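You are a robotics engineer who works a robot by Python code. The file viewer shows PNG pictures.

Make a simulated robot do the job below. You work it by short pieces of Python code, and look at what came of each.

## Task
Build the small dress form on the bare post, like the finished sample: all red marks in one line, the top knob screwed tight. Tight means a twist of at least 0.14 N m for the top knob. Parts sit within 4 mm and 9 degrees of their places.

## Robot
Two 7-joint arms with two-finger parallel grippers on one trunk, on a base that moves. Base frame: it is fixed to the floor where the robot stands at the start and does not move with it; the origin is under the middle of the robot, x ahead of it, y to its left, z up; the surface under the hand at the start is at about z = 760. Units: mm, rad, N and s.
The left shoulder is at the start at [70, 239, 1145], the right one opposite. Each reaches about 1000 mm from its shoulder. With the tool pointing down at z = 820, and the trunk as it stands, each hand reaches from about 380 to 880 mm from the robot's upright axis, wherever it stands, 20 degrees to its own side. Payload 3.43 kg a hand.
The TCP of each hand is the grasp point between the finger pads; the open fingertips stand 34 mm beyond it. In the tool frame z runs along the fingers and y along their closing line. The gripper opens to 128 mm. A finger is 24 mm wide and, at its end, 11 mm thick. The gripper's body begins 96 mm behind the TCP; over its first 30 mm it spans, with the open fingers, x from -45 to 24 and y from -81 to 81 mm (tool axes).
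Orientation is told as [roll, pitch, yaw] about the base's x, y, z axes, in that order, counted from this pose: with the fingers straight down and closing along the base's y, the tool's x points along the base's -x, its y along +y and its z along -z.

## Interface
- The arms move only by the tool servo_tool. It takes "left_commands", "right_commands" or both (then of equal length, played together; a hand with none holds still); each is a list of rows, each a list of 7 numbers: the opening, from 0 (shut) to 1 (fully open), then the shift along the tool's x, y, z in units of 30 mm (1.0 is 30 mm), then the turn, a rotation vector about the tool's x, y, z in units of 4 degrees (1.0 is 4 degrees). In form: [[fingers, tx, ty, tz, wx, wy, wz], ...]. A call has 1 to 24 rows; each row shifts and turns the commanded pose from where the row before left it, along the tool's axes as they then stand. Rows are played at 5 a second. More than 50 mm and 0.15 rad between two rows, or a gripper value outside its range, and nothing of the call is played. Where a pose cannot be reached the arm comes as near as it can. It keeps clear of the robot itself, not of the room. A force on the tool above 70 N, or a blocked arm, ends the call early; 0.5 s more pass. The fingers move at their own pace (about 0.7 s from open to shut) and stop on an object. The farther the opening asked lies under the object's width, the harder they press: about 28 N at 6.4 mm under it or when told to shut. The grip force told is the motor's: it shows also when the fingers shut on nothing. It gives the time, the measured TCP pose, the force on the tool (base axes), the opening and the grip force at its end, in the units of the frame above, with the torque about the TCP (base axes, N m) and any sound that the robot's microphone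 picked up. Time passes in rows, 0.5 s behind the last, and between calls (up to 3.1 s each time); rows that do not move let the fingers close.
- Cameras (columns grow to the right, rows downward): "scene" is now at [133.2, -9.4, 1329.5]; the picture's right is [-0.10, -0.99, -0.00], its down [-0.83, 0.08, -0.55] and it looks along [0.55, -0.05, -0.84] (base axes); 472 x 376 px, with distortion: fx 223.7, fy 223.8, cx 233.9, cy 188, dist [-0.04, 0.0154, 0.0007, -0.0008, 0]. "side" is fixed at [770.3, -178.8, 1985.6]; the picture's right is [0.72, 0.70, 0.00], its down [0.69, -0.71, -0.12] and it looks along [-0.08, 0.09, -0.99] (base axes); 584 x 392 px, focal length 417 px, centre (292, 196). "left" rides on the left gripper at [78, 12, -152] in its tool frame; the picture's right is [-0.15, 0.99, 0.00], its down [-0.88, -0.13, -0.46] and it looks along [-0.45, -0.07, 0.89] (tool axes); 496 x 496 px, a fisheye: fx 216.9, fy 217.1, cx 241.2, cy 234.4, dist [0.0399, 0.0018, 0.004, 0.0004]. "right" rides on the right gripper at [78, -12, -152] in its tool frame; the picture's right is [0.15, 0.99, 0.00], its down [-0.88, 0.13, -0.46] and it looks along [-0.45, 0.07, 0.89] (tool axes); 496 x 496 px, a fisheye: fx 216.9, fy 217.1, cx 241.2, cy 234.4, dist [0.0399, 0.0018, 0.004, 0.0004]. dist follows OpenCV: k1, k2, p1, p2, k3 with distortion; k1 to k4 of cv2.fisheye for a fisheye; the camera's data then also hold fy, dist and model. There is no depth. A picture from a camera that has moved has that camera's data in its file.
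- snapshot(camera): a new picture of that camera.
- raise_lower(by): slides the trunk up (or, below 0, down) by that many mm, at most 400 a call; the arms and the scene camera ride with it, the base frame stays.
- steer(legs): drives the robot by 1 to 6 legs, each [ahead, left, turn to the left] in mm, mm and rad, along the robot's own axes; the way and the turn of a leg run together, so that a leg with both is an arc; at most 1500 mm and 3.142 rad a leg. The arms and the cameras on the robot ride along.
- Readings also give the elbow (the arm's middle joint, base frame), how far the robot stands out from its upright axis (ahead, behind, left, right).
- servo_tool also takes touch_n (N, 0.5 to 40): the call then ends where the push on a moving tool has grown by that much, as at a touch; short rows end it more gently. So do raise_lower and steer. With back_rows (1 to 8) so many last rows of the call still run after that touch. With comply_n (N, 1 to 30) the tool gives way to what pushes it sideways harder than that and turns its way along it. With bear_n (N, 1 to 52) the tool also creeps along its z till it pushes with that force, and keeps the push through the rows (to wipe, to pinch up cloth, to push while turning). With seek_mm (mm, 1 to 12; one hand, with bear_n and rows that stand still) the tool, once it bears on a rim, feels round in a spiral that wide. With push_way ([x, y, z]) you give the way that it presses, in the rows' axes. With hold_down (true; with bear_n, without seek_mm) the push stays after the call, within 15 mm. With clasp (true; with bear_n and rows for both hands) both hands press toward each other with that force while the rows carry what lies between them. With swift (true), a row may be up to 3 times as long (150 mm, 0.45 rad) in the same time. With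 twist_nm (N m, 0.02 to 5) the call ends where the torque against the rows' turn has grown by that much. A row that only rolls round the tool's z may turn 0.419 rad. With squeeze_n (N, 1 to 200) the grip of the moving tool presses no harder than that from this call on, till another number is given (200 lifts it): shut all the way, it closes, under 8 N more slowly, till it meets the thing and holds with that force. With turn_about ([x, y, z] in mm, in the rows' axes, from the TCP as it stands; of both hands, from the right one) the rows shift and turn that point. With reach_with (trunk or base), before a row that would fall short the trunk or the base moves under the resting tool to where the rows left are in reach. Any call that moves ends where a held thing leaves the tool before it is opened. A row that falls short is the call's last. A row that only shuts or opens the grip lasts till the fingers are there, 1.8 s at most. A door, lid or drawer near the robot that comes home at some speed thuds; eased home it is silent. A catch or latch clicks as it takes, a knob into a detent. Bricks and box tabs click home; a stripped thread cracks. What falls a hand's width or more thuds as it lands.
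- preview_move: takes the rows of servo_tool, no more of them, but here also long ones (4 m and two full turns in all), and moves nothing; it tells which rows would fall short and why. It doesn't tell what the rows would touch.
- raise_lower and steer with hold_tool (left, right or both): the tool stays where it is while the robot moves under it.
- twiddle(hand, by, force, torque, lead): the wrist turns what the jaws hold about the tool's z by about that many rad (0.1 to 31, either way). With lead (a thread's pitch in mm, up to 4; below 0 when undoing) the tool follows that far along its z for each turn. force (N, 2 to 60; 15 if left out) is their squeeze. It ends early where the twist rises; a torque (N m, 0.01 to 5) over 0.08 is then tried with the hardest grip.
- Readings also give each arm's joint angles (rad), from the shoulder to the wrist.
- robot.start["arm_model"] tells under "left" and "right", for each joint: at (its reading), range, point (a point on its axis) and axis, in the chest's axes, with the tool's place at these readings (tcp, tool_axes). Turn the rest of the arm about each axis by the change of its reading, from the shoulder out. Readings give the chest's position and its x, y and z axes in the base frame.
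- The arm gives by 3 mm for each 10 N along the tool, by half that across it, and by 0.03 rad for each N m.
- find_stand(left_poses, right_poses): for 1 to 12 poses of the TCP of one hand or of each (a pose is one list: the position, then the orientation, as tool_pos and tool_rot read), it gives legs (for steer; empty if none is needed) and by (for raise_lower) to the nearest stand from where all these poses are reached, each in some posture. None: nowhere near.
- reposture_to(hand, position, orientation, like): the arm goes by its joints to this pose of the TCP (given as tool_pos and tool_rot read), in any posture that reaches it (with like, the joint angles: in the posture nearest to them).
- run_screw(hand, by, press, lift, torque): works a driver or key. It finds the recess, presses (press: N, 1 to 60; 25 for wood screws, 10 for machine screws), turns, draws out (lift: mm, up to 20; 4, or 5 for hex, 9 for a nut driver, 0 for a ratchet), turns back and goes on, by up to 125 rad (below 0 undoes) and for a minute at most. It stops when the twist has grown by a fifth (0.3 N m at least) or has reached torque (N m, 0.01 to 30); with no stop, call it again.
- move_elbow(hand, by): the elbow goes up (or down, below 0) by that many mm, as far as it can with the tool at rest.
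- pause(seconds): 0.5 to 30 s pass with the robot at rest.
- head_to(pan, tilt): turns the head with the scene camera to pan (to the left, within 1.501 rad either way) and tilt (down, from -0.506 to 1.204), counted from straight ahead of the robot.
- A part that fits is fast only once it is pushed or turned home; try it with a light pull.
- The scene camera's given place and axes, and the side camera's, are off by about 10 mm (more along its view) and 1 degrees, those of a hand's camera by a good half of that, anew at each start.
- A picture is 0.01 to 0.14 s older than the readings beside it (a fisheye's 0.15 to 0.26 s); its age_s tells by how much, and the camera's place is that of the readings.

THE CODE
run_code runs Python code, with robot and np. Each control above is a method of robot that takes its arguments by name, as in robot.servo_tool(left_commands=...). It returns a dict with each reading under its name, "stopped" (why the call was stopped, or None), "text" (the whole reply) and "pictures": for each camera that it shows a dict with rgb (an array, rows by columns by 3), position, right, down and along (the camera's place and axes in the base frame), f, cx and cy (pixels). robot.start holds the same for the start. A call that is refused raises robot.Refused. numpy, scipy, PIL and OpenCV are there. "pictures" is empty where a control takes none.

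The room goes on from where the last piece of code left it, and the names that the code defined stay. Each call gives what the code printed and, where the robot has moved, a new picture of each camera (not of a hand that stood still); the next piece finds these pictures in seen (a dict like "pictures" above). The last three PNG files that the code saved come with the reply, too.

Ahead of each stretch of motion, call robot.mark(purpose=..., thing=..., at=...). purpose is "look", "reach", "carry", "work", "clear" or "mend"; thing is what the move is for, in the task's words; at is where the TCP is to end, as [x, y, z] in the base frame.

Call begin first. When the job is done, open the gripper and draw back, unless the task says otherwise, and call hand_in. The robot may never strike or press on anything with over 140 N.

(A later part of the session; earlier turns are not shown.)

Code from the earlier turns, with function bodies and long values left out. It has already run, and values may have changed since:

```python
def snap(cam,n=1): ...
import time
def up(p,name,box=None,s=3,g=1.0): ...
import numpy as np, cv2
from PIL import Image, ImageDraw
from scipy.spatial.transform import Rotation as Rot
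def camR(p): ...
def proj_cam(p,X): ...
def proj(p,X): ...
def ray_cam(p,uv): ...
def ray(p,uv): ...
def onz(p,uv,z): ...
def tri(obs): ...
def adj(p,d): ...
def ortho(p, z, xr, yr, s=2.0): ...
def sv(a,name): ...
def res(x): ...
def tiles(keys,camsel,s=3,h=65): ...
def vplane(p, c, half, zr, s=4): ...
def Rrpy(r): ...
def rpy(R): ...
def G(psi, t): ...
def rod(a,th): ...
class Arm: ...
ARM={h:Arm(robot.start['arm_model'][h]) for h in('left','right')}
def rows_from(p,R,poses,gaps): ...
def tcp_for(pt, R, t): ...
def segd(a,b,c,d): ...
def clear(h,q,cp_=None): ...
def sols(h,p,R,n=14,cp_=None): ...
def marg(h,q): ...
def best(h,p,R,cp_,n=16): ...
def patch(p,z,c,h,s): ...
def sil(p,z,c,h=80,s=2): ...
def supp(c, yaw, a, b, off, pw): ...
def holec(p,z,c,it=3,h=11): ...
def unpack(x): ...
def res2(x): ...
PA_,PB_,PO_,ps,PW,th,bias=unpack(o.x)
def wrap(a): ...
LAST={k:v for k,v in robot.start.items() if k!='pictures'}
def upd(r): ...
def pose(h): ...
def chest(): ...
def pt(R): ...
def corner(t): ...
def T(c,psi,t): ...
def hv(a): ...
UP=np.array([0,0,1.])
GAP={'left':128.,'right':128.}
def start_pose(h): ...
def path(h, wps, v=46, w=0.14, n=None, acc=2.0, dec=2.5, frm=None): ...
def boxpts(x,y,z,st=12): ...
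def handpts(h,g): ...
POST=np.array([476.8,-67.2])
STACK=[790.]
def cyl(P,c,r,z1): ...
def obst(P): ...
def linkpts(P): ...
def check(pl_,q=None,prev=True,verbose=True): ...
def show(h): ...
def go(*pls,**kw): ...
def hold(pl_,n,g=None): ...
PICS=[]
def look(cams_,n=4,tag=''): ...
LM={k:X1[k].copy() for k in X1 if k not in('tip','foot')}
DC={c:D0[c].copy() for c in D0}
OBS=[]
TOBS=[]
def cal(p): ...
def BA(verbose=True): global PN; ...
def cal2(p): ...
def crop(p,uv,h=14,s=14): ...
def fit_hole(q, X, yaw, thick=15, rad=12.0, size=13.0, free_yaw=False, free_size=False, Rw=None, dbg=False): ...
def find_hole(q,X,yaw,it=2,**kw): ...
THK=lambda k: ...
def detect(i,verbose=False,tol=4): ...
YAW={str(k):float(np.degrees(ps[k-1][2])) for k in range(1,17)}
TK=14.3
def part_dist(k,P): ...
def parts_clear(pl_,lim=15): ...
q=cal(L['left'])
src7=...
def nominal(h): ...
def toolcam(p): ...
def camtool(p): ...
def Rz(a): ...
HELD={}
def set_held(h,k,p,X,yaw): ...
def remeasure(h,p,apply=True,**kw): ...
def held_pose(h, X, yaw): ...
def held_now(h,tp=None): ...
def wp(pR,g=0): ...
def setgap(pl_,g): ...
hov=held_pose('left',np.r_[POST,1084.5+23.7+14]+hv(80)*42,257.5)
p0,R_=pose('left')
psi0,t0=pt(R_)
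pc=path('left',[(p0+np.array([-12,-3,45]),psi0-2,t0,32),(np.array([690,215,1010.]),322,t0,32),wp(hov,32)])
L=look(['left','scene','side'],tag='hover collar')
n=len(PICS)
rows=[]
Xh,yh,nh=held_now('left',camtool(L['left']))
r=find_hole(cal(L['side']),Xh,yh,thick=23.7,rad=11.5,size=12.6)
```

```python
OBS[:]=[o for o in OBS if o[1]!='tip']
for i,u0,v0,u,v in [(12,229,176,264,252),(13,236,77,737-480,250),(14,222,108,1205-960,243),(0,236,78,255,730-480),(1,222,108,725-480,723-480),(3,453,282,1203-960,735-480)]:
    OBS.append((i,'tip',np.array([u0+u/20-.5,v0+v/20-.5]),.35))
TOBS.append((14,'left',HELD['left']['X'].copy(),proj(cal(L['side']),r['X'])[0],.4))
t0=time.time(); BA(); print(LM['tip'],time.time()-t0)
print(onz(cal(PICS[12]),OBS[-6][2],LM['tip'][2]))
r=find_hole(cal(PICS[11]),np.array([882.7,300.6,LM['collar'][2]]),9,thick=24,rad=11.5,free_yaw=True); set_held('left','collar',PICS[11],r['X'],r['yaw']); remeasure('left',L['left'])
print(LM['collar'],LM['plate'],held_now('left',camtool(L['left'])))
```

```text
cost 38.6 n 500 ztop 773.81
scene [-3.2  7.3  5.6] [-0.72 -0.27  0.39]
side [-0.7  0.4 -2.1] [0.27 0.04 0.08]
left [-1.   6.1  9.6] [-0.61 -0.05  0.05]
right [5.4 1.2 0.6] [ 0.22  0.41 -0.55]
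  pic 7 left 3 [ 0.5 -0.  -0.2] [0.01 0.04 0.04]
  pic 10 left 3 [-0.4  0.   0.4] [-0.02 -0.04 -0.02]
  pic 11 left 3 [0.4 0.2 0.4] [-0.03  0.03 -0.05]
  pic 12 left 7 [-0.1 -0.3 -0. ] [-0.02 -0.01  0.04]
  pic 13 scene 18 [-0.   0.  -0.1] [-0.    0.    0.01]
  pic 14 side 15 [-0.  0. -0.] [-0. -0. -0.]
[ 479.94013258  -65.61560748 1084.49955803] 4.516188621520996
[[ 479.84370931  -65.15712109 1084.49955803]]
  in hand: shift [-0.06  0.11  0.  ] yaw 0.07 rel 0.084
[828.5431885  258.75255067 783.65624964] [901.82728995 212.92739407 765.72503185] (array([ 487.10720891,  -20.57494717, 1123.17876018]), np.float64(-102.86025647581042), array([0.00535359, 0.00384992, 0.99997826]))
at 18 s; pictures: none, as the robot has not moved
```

```python
POST[:]=[479.9,-65.3]; TIP=1084.5; MP=166.7
def line(h,pR,v=5,n=None,first=False,g=0):
    # straight rows from the measured pose; with first, the sideways and turn corrections are made in the first rows
    p0,Rs=start_pose(h); p1,R1=pR; d=p1-p0; rv=Rot.from_matrix(R1@Rs.T).as_rotvec(); N=n or max(1,int(np.ceil(np.linalg.norm(d)/v))); poses=[]
    for i in range(1,N+1):
        u=i/N; w=min(1,i/first) if first else u
        poses.append((p0+np.r_[d[:2]*w,d[2]*u],Rot.from_rotvec(rv*w).as_matrix()@Rs))
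    return dict(h=h,poses=poses,gaps=[g]*N,rows=rows_from(p0,Rs,poses,[g]*N))
def hstat(h):
    X,y,nz=held_now(h); print('   hole-post',(X[:2]-POST).round(1),'bottom z',round(X[2]-HELD[h]['th'],1),'yaw',round(y%360,1),'lean',np.degrees(nz[:2]).round(2))
th=HELD['left']['th']; yw=MP+90
over=held_pose('left',np.r_[POST,TIP+th+7],yw)
robot.mark(purpose='carry',thing='brass collar',at=[float(v) for v in held_pose('left',np.r_[POST,783+th],yw)[0]])
r=go(setgap(path('left',[wp(over)],v=18),0)); hstat('left')
r=go(line('left',held_pose('left',np.r_[POST,1040+th],yw),v=5,first=1),touch_n=3); hstat('left')
L=look(['left','scene'],tag='collar on'); up(L['left'],'a.png',(190,160,300,290),9,.8); up(L['scene'],'b.png',(200,50,300,220),8,.8)
```

```text
left t 19.7 stop None tcp [ 483.4  -52.2 1129.5] psi,t,roll 260.19 -42.8 0.08 corner [ 480.9  -66.3 1096.4] 
   F [0.3, -0.2, -2.0] M [0.04, -0.01, 0.03] gap 31.6 grip 8.0 q [1.65, 0.5, -1.21, 1.97, -1.18, 1.18, -0.23] elbow [457.1, 418.7, 1185.1] chest [3.1, -1.1, 1142.2]
   text: ["left joints allow a turn about the tool's z of: [2.793, -4.712]"]
   off aim [0.9 0.4 1. ] [0.06 0.07 0.11]
   hole-post [0.8 0.4] bottom z 1092.5 yaw 256.8 lean [ 0.54 -0.14]
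left t 22.4 stop None tcp [ 482.3  -53.3 1075.6] psi,t,roll 260.05 -42.69 -0.25 corner [ 480.   -67.3 1042.5] 
   F [-1.1, -0.2, -0.7] M [0.0, 0.03, -0.03] gap 31.6 grip 8.0 q [1.57, 0.52, -1.25, 2.02, -1.27, 1.13, -0.24] elbow [454.7, 425.8, 1152.3] chest [2.9, -0.9, 1142.2]
   text: ["left joints allow a turn about the tool's z of: [2.793, -4.712]"]
   off aim [-0.2 -0.7 -1.4] [ 0.2   0.19 -0.04]
   hole-post [-0.2 -0.7] bottom z 1038.6 yaw 256.7 lean [ 0.19 -0.2 ]
at 22 s; pictures: scene, left, side, a.png, b.png
```

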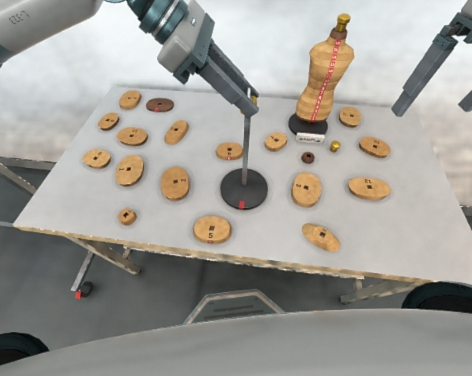

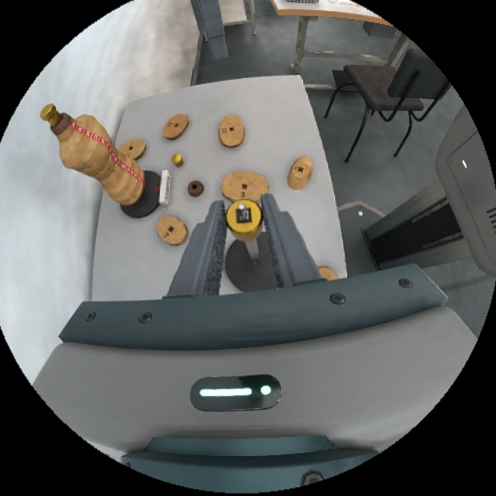

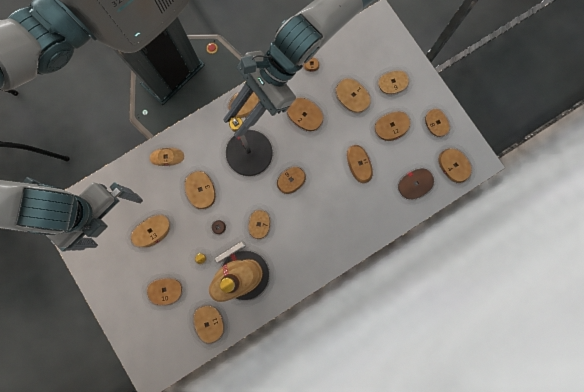

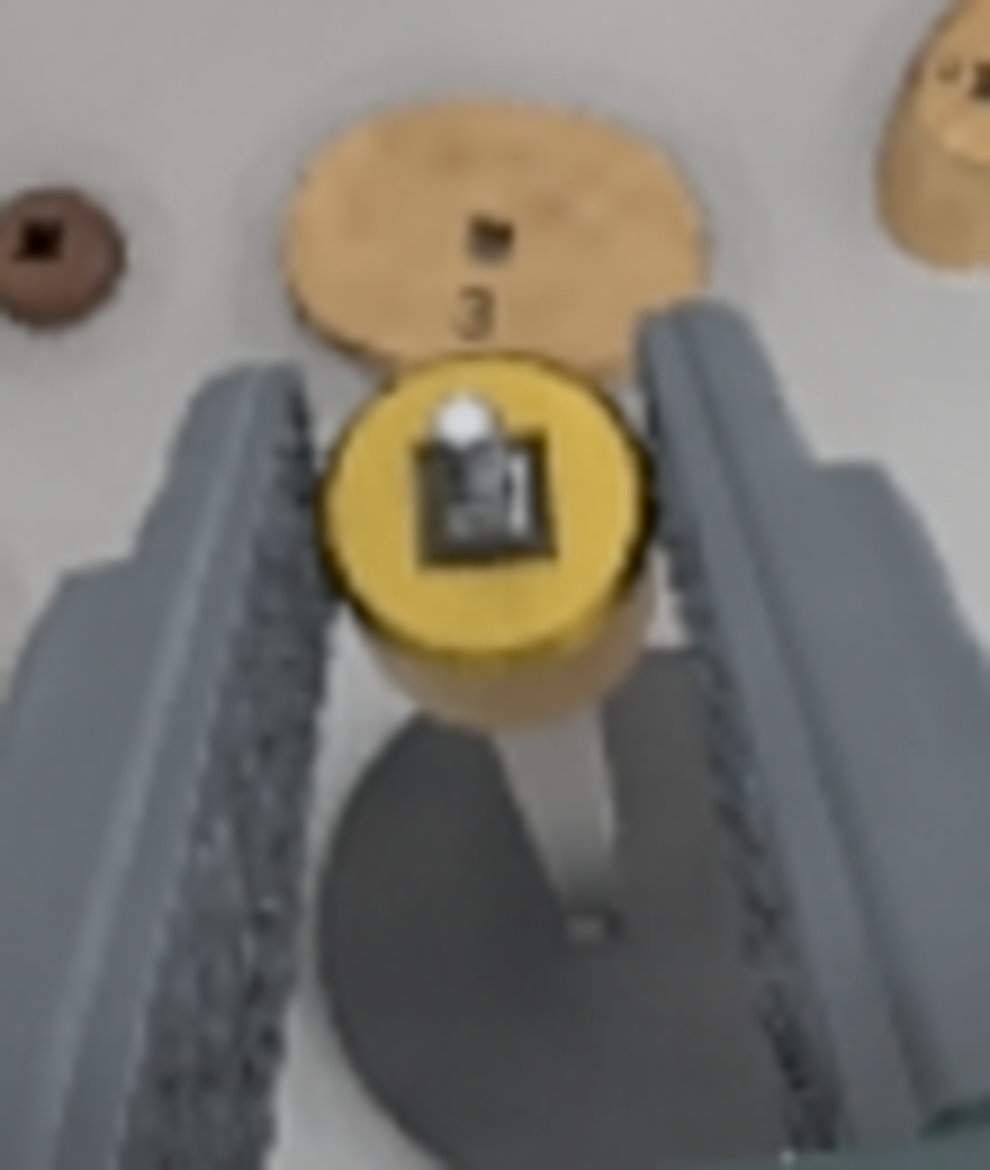

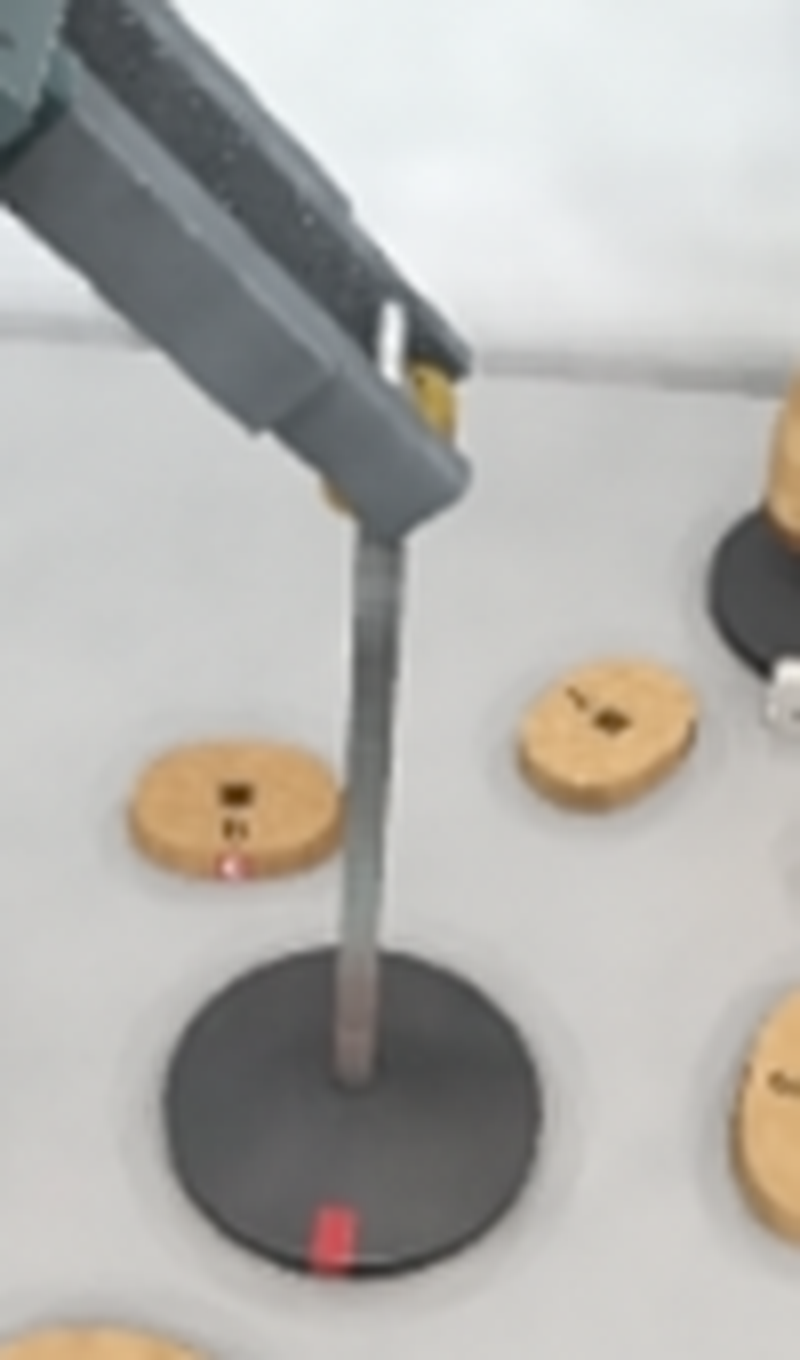

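```python
def eased(h,pR,v=14,g=0):
    p0,Rs=start_pose(h); p1,R1=pR; d=p1-p0; rv=Rot.from_matrix(R1@Rs.T).as_rotvec(); Ln=np.linalg.norm(d)/v; N=1
    while True:
        k=np.arange(N)+.5; vel=np.minimum(1,np.minimum((k+.3)/2.5,(N-k+.2)/2.5))
        if vel.sum()>=Ln or N>=24: break
        N+=1
    U=np.cumsum(vel)/vel.sum(); poses=[(p0+d*u,Rot.from_rotvec(rv*u).as_matrix()@Rs) for u in U]
    return dict(h=h,poses=poses,gaps=[g]*N,rows=rows_from(p0,Rs,poses,[g]*N))
pd=eased('left',held_pose('left',np.r_[POST,803+th],yw),v=14); qs=check(pd,prev=False)
r=go(pd); hstat('left'); print(LAST.get('left_mean force'))
if np.linalg.norm(LAST['left_ft_force'][:2])<6:
    r=go(line('left',held_pose('left',np.r_[POST,772+th],yw),v=3,first=2),touch_n=3.5); hstat('left')
L=look(['left','scene','side'],tag='collar seat'); up(L['left'],'a.png',(160,110,340,290),6,.7); up(L['scene'],'b.png',(160,110,300,230),8,.7)
```

```text
left rows 19 ikerr 0.0001 q [1.21, 0.54, -1.47, 1.99, -1.62, 0.91, -0.41] | close: {'fing-post': (-7, 9), 'body-post': (53, 14), 'cam-post': (28, 16), 'fing-stack': (22, 18), 'fing-table': (45, 18)}
left t 26.6 stop None tcp [483.8 -52.7 841.4] psi,t,roll 259.94 -42.75 -0.5 corner [481.6 -66.8 808.3] 
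   F [-3.0, 2.2, 0.1] M [0.05, 0.11, -0.03] gap 31.6 grip 8.5 q [1.21, 0.55, -1.48, 2.0, -1.63, 0.9, -0.4] elbow [428.5, 436.3, 1013.6] chest [3.6, -1.3, 1144.9]
   text: ["left joints allow a turn about the tool's z of: [2.443, -3.316]"]
   off aim [ 1.3 -0.1  1.4] [ 0.09 -0.05 -0.15]
   hole-post [ 1.3 -0.1] bottom z 804.4 yaw 256.5 lean [-0.05 -0.09]
[-0.13, 0.28, 0.15]
left t 28.1 stop stopped in row 5 (left hand): the force on the tool changed by as much as was asked; the commanded pose now lies on the row's line, as far along as the tool got tcp [482.4 -53.2 833.7] psi,t,roll 259.94 -42.86 -0.5 corner [480.2 -67.4 800.6] 
   F [0.7, -0.3, -0.8] M [0.03, 0.01, -0.03] gap 31.6 grip 8.2 q [1.2, 0.55, -1.48, 2.0, -1.64, 0.89, -0.41] elbow [425.6, 434.0, 1005.3] chest [4.0, -1.6, 1144.9]
   text: ["left joints allow a turn about the tool's z of: [2.443, -3.491]", "stopped in row 5 (left hand): the force on the tool changed by as much as was asked; the commanded pose now lies on the row's line, as far along as the tool got"]
   off aim [-0.1 -0.6 24.7] [-0.02 -0.03 -0.15]
   hole-post [-0.1 -0.6] bottom z 796.7 yaw 256.5 lean [-0.03  0.02]
at 28 s; pictures: scene, left, side, a.png, b.png
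```

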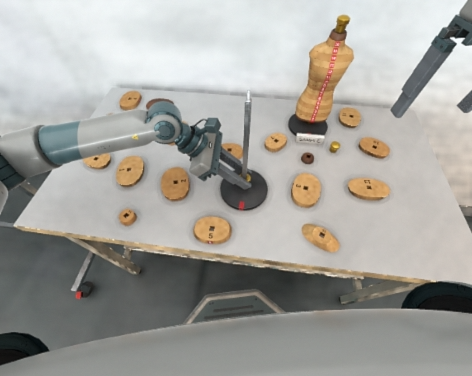

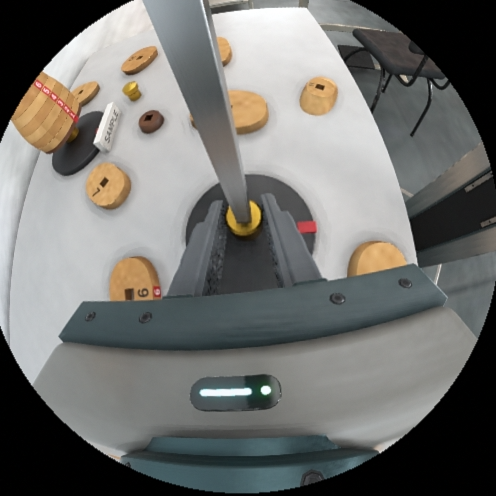

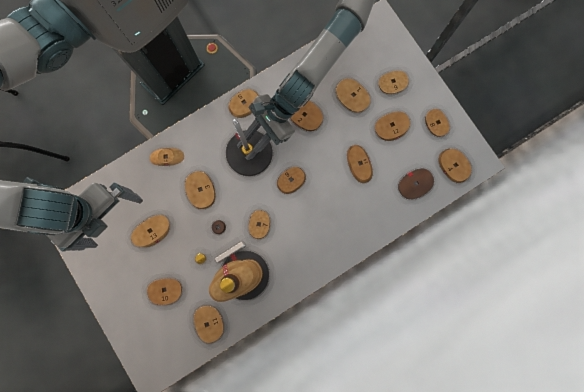

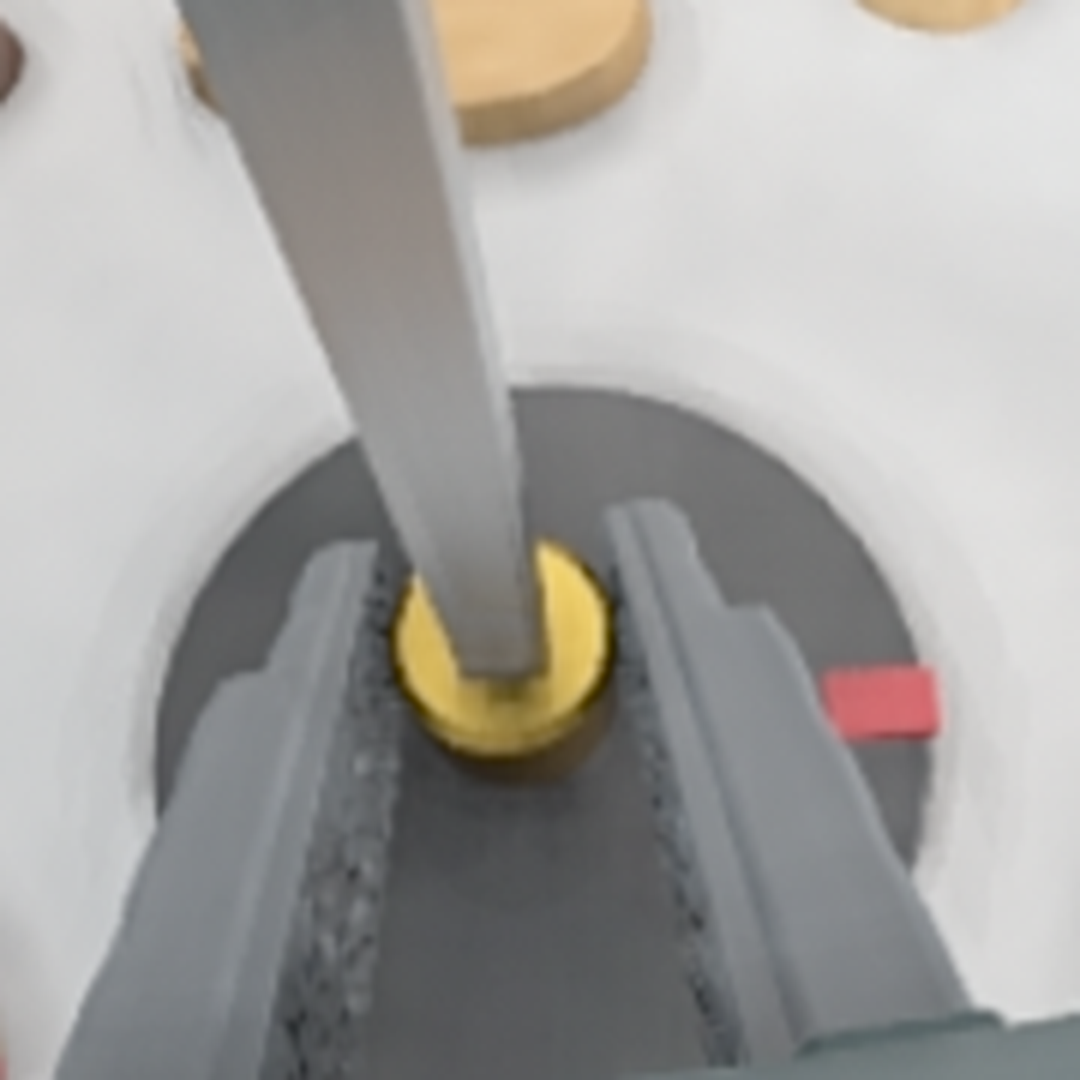

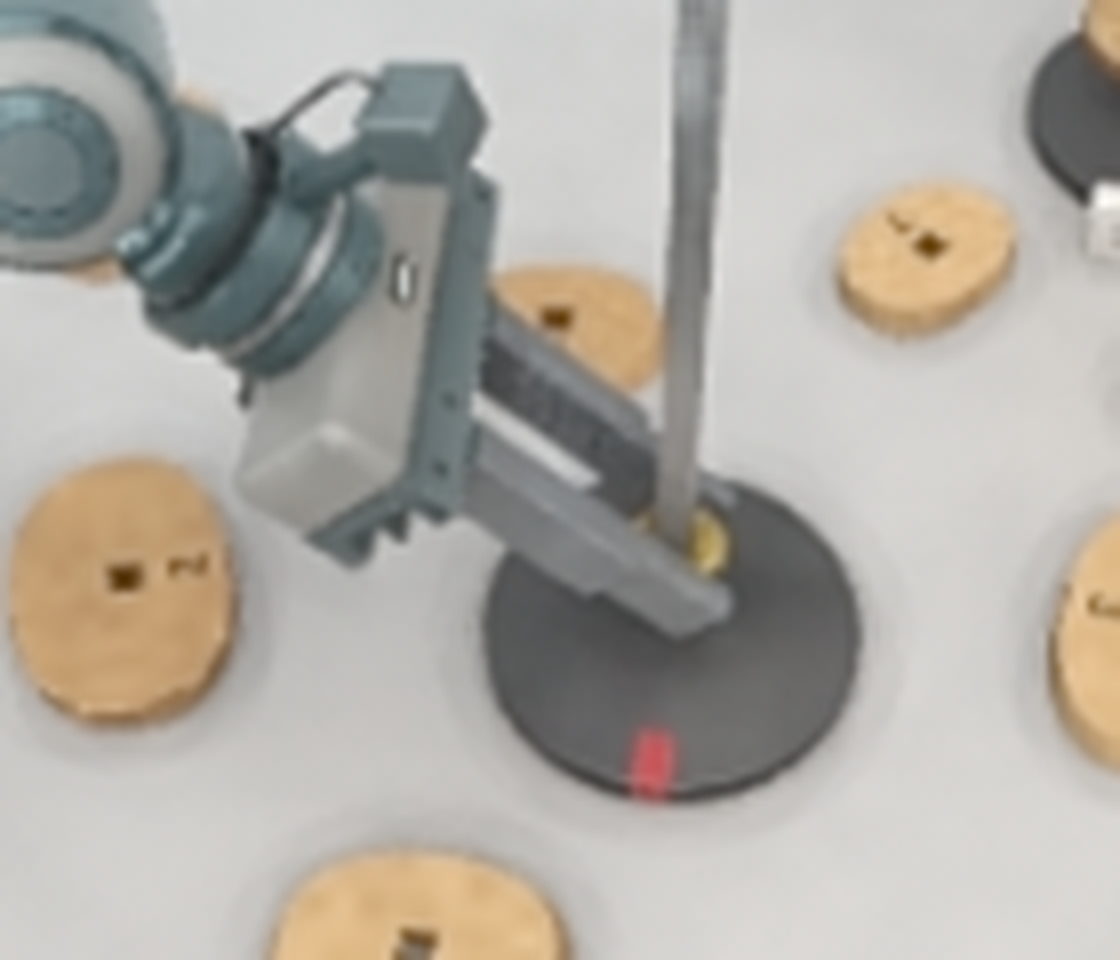

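```python
X,_,_=held_now('left'); p0,R_=pose('left')
r=go(line('left',(p0-UP*24,R_),v=3),touch_n=3.5); hstat('left')
L=look(['left'],tag='collar seat 2'); up(L['left'],'a.png',(0,50,150,200),7,.7)
```

```text
left t 29.5 stop stopped in row 5 (left hand): the force on the tool changed by as much as was asked; the commanded pose now lies on the row's line, as far along as the tool got tcp [481.8 -52.4 826.5] psi,t,roll 260.06 -43.1 -0.88 corner [479.8 -66.7 793.5] 
   F [0.5, 1.0, -1.2] M [0.02, -0.01, 0.0] gap 31.5 grip 8.1 q [1.18, 0.55, -1.48, 1.99, -1.66, 0.88, -0.42] elbow [426.7, 433.1, 1003.8] chest [4.0, -1.6, 1144.9]
   text: ["left joints allow a turn about the tool's z of: [2.443, -3.491]", "stopped in row 5 (left hand): the force on the tool changed by as much as was asked; the commanded pose now lies on the row's line, as far along as the tool got"]
   off aim [-0.6  0.8 16.8] [-0.29 -0.33  0.12]
   hole-post [-0.6  0.1] bottom z 789.6 yaw 256.7 lean [-0.36  0.31]
at 29 s; pictures: scene, left, side, a.png
```

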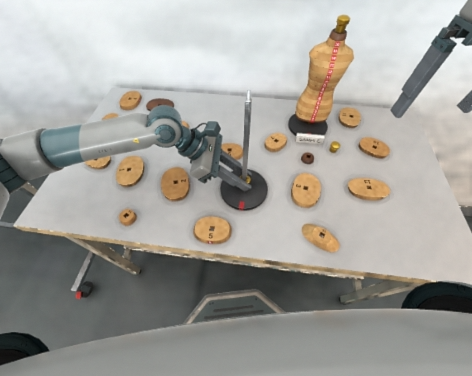

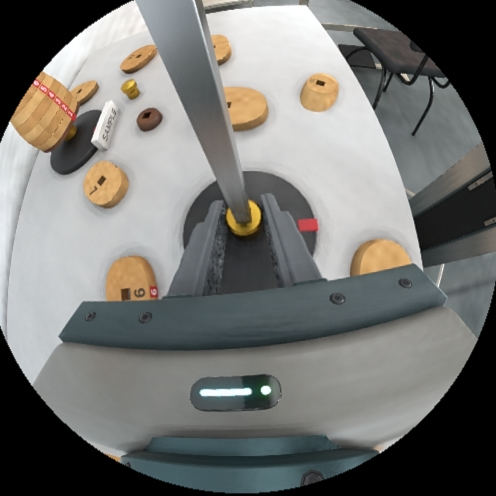

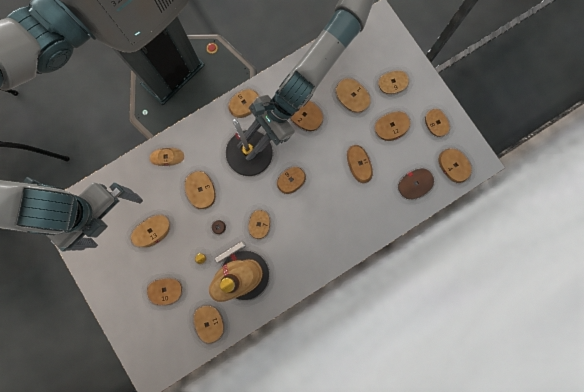

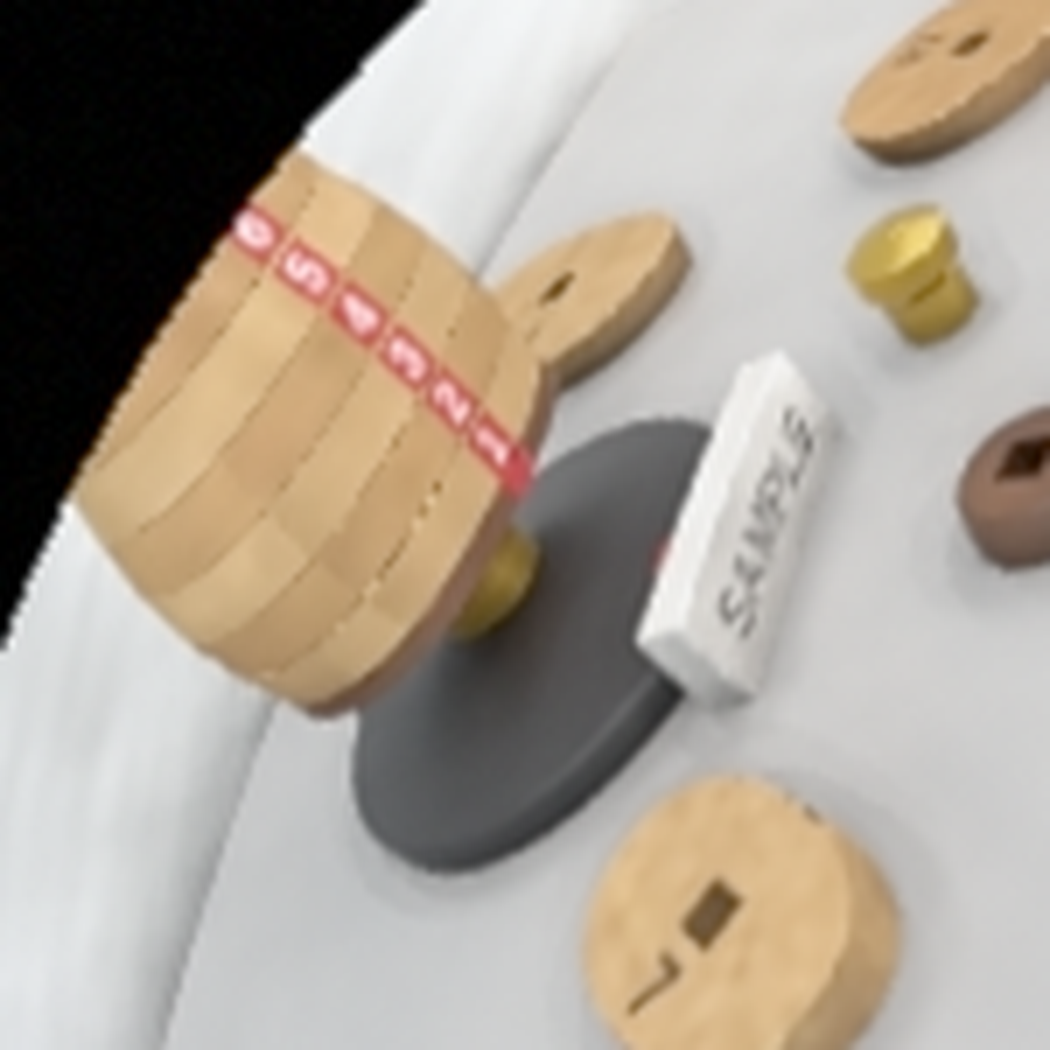

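```python
sam=tri([(cal(PICS[0]),(270+590/8-.5,5+105/8-.5)),(cal(PICS[1]),(110+468/4-.5,30+1020/4-.5)),(cal(PICS[12]),(77.0,115.0))]); print(sam)
def overlay(p,box,s,curves,name,g=.7):
    a=255*(np.clip(p['rgb'],0,255)/255)**g; im=Image.fromarray(a.astype(np.uint8)).crop(box); im=im.resize((im.width*s,im.height*s),Image.LANCZOS); d=ImageDraw.Draw(im)
    for P,col in curves:
        uv=(proj(p,P)-np.array(box[:2])+.5)*s; d.line([tuple(x) for x in uv],fill=col)
    im.save(name); return im
def circ(c,r,z): a=np.linspace(0,2*np.pi,73); return np.c_[c[0]+r*np.cos(a),c[1]+r*np.sin(a),np.full(73,z)]
def outl(c,yaw,a,b,off,z):
    t_=np.linspace(0,2*np.pi,121); u=off+b*np.sign(np.cos(t_))*np.abs(np.cos(t_))**(2/PW); v=a*np.sign(np.sin(t_))*np.abs(np.sin(t_))**(2/PW); y=np.radians(yaw)
    return np.c_[c[0]+u*np.cos(y)-v*np.sin(y),c[1]+u*np.sin(y)+v*np.cos(y),np.full(121,z)]
n=len(PICS); detect(n-1,True); detect(n-4,True); BA(False)
q=cal2(PICS[-1])
overlay(q,(20,80,130,185),11,[(circ(sam,16,783),(255,0,0)),(circ(sam,16,789),(0,255,0)),(circ(sam,69,759),(0,0,255)),(outl(sam,166.7,PA_[0],PB_[0],PO_[0],820),(0,255,255))],'a.png')
overlay(q,(190,170,300,270),11,[(circ(POST,16,783),(255,0,0)),(circ(POST,16,789),(0,255,0)),(circ(POST,16,813),(0,0,255))],'b.png',.5)
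```

```text
[ 725.64588234 -329.36851976 1095.03299804]
20 left collar seat 2 ['10', '15', '7']
17 left collar seat ['10', '11', '15', '7']
at 29 s; pictures: a.png, b.png
```

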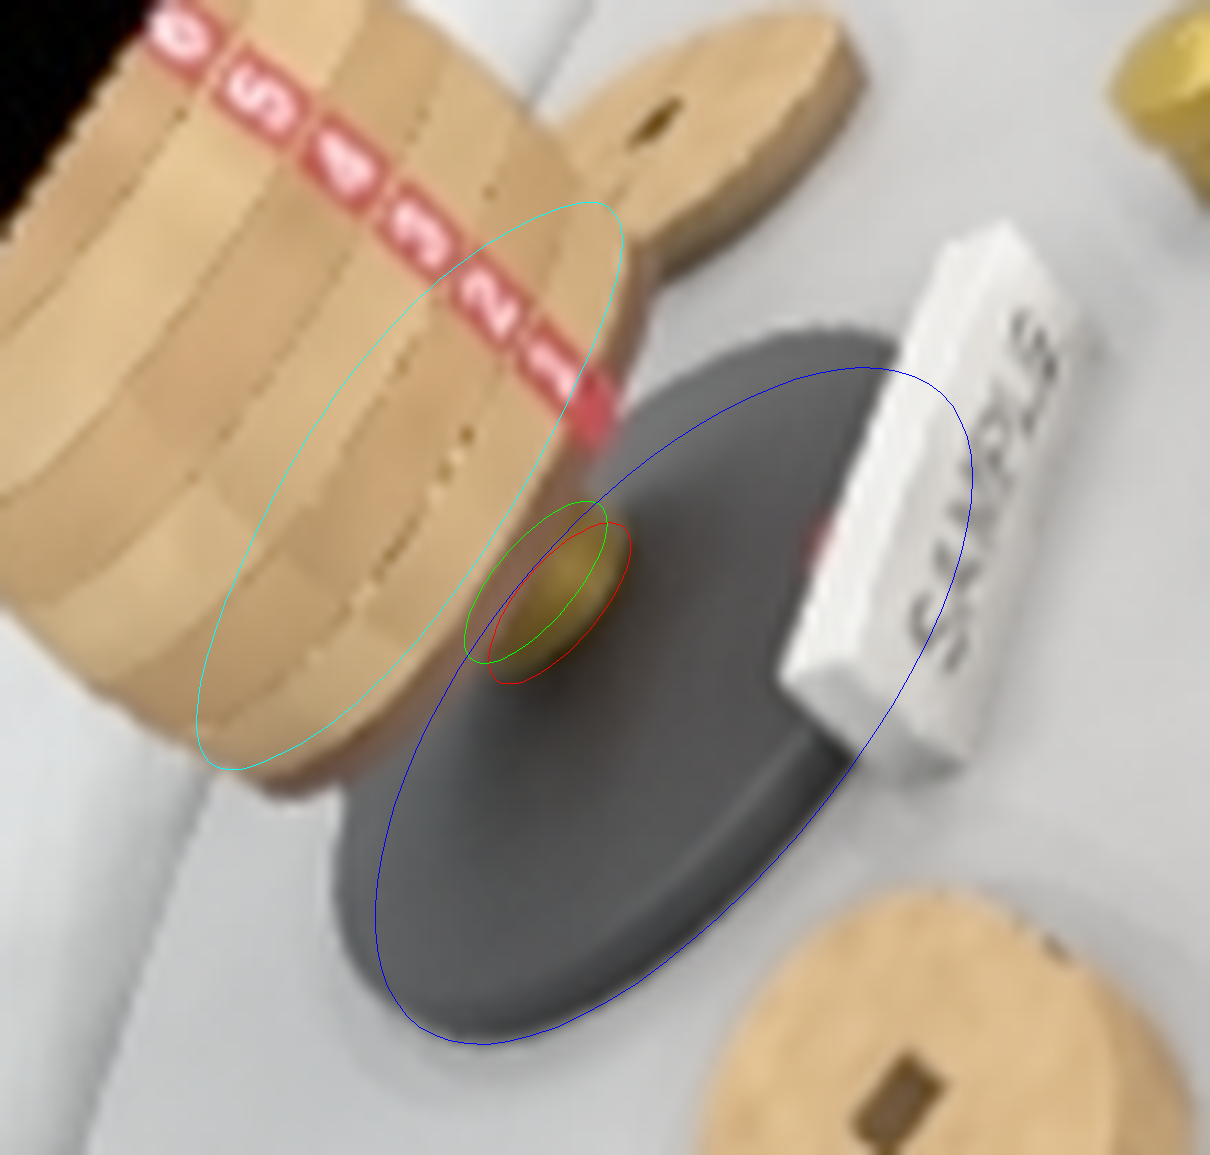

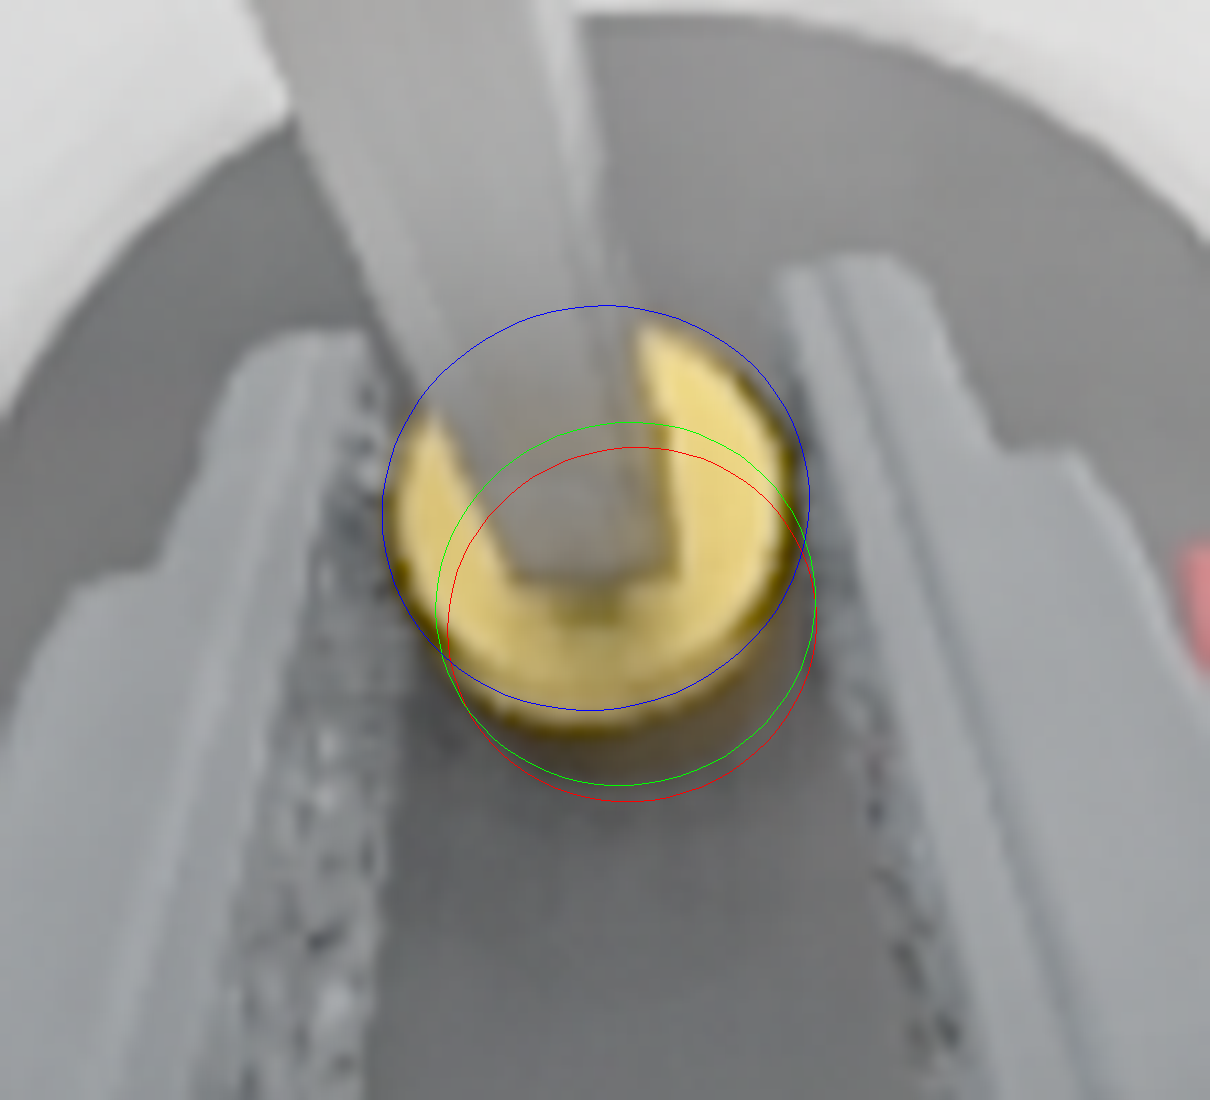

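```python
import copy
src8 = r'''
import copy
FREE={}
for h_ in ARM:
    a_=copy.copy(ARM[h_]); a_.rg=np.array([[-99,99.]]*7); FREE[h_]=a_
def selfmotion(h,p,R,q,cp_,cR_,step=.06,n=45):
    A=FREE[h]; q,e=A.ik(p,R,q,cp_,cR_,it=100)
    if e>1e-3: return []
    out=[q]
    for sg in(1,-1):
        qq=q.copy(); prev=None
        for i in range(n):
            t,Rt,P,Ax=A.fk(qq,cp_,cR_); J=np.r_[np.cross(Ax,t-P).T/250,Ax.T]; nv=np.linalg.svd(J)[2][-1]
            nv=nv*(sg*np.sign(nv[2]) if prev is None else np.sign(nv@prev)); prev=nv
            qq,e=A.ik(p,R,qq+step*nv,cp_,cR_,it=10); out.append(qq) if sg>0 else out.insert(0,qq)
    return out
def marg(h,q): A=ARM[h]; return np.minimum(q-A.rg[:,0],A.rg[:,1]-q).min()
def scan(h,p,R,q,dz=0,lab=''):
    cp_,cR_=chest(); cp_=cp_+[0,0,dz]; s=selfmotion(h,p,R,np.array(q,float),cp_,cR_)
    if not s: print(lab,'out of reach'); return None
    m=np.array([marg(h,x) for x in s]); ez=np.array([ARM[h].fk(x,cp_,cR_)[2][3][2]-cp_[2] for x in s]); b=m.argmax(); ok=m>.04
    print(lab,'best m %.2f'%m[b],np.round(s[b],2).tolist(),'elbow dz %.0f'%ez[b],'ok range',(ez[ok].min().round(),ez[ok].max().round()) if ok.any() else None); return s[b]
'''
open('lib8.py','w').write(src8); exec(src8)
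for dz in(0,80):
  print('trunk',dz)
  for nm,psi,t,q in(('B+',346.7,-42,[1.8,.1,-1.5,2.3,-2.2,1.8,1.9]),('B-',346.7,-42,[1.8,.1,-1.5,2.3,.9,-1.8,-1.2]),('A-',166.7,36,[1.8,.1,-1.5,2.3,.9,-1.8,1.9])):
    for z in(1095,1000,900,812):
        scan('left',T([*POST,z],psi,t),G(psi,t),q,dz,f'{nm} z{z}')
```

```text
trunk 0
B+ z1095 best m 0.25 [2.71, 0.03, -2.08, 2.26, -1.64, 0.8, 2.01] elbow dz 382 ok range (np.float64(103.0), np.float64(407.0))
B+ z1000 best m 0.16 [2.72, -0.23, -2.29, 2.35, -2.09, 0.63, 2.56] elbow dz 366 ok range (np.float64(22.0), np.float64(371.0))
B+ z900 best m 0.15 [2.32, -0.24, -2.29, 2.36, -2.28, 1.01, 2.65] elbow dz 264 ok range (np.float64(-73.0), np.float64(287.0))
B+ z812 best m 0.21 [1.37, 0.12, -1.82, 2.3, -2.58, 1.79, 1.93] elbow dz -92 ok range (np.float64(-206.0), np.float64(181.0))
B- z1095 best m 0.25 [2.71, 0.03, -2.09, 2.26, 1.5, -0.8, -1.13] elbow dz 383 ok range (np.float64(104.0), np.float64(407.0))
B- z1000 best m 0.16 [2.72, -0.24, -2.3, 2.35, 1.05, -0.63, -0.58] elbow dz 366 ok range (np.float64(24.0), np.float64(371.0))
B- z900 best m 0.15 [2.32, -0.24, -2.29, 2.36, 0.86, -1.01, -0.49] elbow dz 265 ok range (np.float64(-72.0), np.float64(288.0))
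B- z812 best m 0.21 [1.93, -0.18, -2.3, 2.3, 0.71, -1.3, -0.59] elbow dz 128 ok range (np.float64(-398.0), np.float64(182.0))
A- z1095 best m 0.33 [2.62, 0.08, -2.02, 2.19, 1.66, -0.88, 1.81] elbow dz 366 ok range (np.float64(90.0), np.float64(408.0))
A- z1000 best m 0.23 [2.66, -0.15, -2.26, 2.28, 1.31, -0.61, 2.25] elbow dz 362 ok range (np.float64(9.0), np.float64(374.0))
A- z900 best m 0.21 [2.31, -0.18, -2.26, 2.31, 1.0, -0.9, 2.47] elbow dz 267 ok range (np.float64(-87.0), np.float64(303.0))
A- z812 best m 0.25 [1.96, -0.14, -2.27, 2.26, 0.82, -1.17, 2.44] elbow dz 142 ok range (np.float64(-207.0), np.float64(206.0))
trunk 80
B+ z1095 best m 0.17 [2.77, -0.23, -2.3, 2.34, -2.04, 0.57, 2.52] elbow dz 376 ok range (np.float64(33.0), np.float64(379.0))
B+ z1000 best m 0.15 [2.41, -0.25, -2.29, 2.37, -2.25, 0.92, 2.66] elbow dz 291 ok range (np.float64(-60.0), np.float64(307.0))
B+ z900 best m 0.20 [1.38, 0.12, -1.8, 2.31, -2.56, 1.8, 1.93] elbow dz -87 ok range (np.float64(-191.0), np.float64(189.0))
B+ z812 best m 0.26 [1.63, -0.1, -2.31, 2.2, -2.6, 1.46, 2.41] elbow dz 2 ok range (np.float64(-184.0), np.float64(80.0))
B- z1095 best m 0.17 [2.75, -0.21, -2.28, 2.34, 1.12, -0.6, -0.65] elbow dz 374 ok range (np.float64(35.0), np.float64(379.0))
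B- z1000 best m 0.15 [2.39, -0.23, -2.27, 2.37, 0.9, -0.95, -0.51] elbow dz 286 ok range (np.float64(-59.0), np.float64(307.0))
B- z900 best m 0.20 [1.98, -0.2, -2.3, 2.31, 0.73, -1.27, -0.57] elbow dz 145 ok range (np.float64(-190.0), np.float64(189.0))
B- z812 best m 0.31 [1.55, -0.04, -2.24, 2.2, 0.52, -1.52, -0.83] elbow dz -28 ok range (np.float64(-418.0), np.float64(81.0))
A- z1095 best m 0.24 [2.71, -0.15, -2.27, 2.27, 1.38, -0.56, 2.19] elbow dz 373 ok range (np.float64(20.0), np.float64(382.0))
A- z1000 best m 0.20 [2.4, -0.19, -2.27, 2.31, 1.04, -0.82, 2.47] elbow dz 294 ok range (np.float64(-61.0), np.float64(322.0))
A- z900 best m 0.24 [2.0, -0.15, -2.28, 2.27, 0.84, -1.14, 2.46] elbow dz 158 ok range (np.float64(-192.0), np.float64(213.0))
A- z812 best m 0.34 [1.61, -0.03, -2.22, 2.17, 0.65, -1.38, 2.27] elbow dz -2 ok range (np.float64(-411.0), np.float64(111.0))
at 29 s; pictures: none, as the robot has not moved
```

```python
p0,R_=pose('left')
r=go(line('left',(p0-UP*6,R_),v=2),touch_n=8); hstat('left')
ZT=758.8; TK=15.; STACK[0]=808.5; GAP['left']=32
def pre_open(pl_,g):
    p0,R_=start_pose(pl_['h']); pl_['rows'].insert(0,[g/128,0,0,0,0,0,0]); pl_['poses'].insert(0,(p0,R_)); pl_['gaps'].insert(0,g); return pl_
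def steps(pl_,g0):
    # openings change only in steps of more than 3 mm
    last=g0; gs=pl_['gaps']; end=gs[-1]
    for i,g in enumerate(gs):
        if abs(g-end)<4: g=end
        if abs(g-last)>3.5: last=g
        gs[i]=last; pl_['rows'][i][0]=float(last/128)
    return pl_
YAW['plate']=164.6
p0,R_=pose('left'); psi0,t0=pt(R_); GAP['left']=56
psi=YAW['plate']+180; t=-42; pre=np.r_[LM['plate'][:2],ZT+30]-hv(psi)*14
pr=path('left',[(p0+hv(80)*55+UP*30,psi0,t0,62),(np.array([680,130,900.]),305,-42,122),(T(pre,psi,t),psi,t,122)]); steps(pr,56); pre_open(pr,56)
check(pr); parts_clear(pr)
robot.mark(purpose='reach',thing='brown plate',at=[float(v) for v in T(pre,psi,t)])
r=go(pr); HELD.pop('left')
L=look(['left','scene','side'],tag='pre plate'); up(L['left'],'a.png',(120,110,360,290),6,.7); up(L['scene'],'b.png',(200,140,300,220),8,.7)
```

```text
left t 30.4 stop None tcp [482.7 -54.  821.7] psi,t,roll 259.98 -43.09 -0.79 corner [480.6 -68.3 788.7] 
   F [0.4, 1.4, 1.0] M [0.05, 0.01, -0.02] gap 31.6 grip 8.8 q [1.18, 0.55, -1.49, 1.99, -1.66, 0.88, -0.43] elbow [423.3, 436.6, 1002.4] chest [3.9, -1.3, 1145.0]
   text: ["left joints allow a turn about the tool's z of: [2.443, -3.491]"]
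   off aim [ 0.9 -1.6  1.2] [ 0.02  0.08 -0.08]
   hole-post [ 0.2 -1.5] bottom z 784.8 yaw 256.6 lean [-0.28  0.3 ]
left rows 16 ikerr 0.0001 q [1.26, 0.55, -1.39, 1.2, -2.16, 0.82, 0.52] | close: {'fing-post': (19, 0), 'fing-stack': (10, 0), 'fing-table': (26, 0), 'body-post': (52, 0), 'cam-post': (27, 0)}
  preview: every row is in reach
  parts near: {}
left t 34.4 stop None tcp [874.2 223.4 819.4] psi,t,roll 344.71 -41.71 0.21 corner [887.3 219.7 786. ] 
   F [0.6, -1.0, -0.4] M [-0.03, 0.0, 0.03] gap 121.6 grip 0.1 q [1.24, 0.56, -1.36, 1.22, -2.17, 0.83, 0.51] elbow [429.9, 440.1, 1029.2] chest [3.7, 0.1, 1146.5]
   text: ["left joints allow a turn about the tool's z of: [4.014, -3.142]"]
   off aim [-0.9  3.  -2.7] [-0.13  0.33  0.11]
at 34 s; pictures: scene, left, side, a.png, b.png
```

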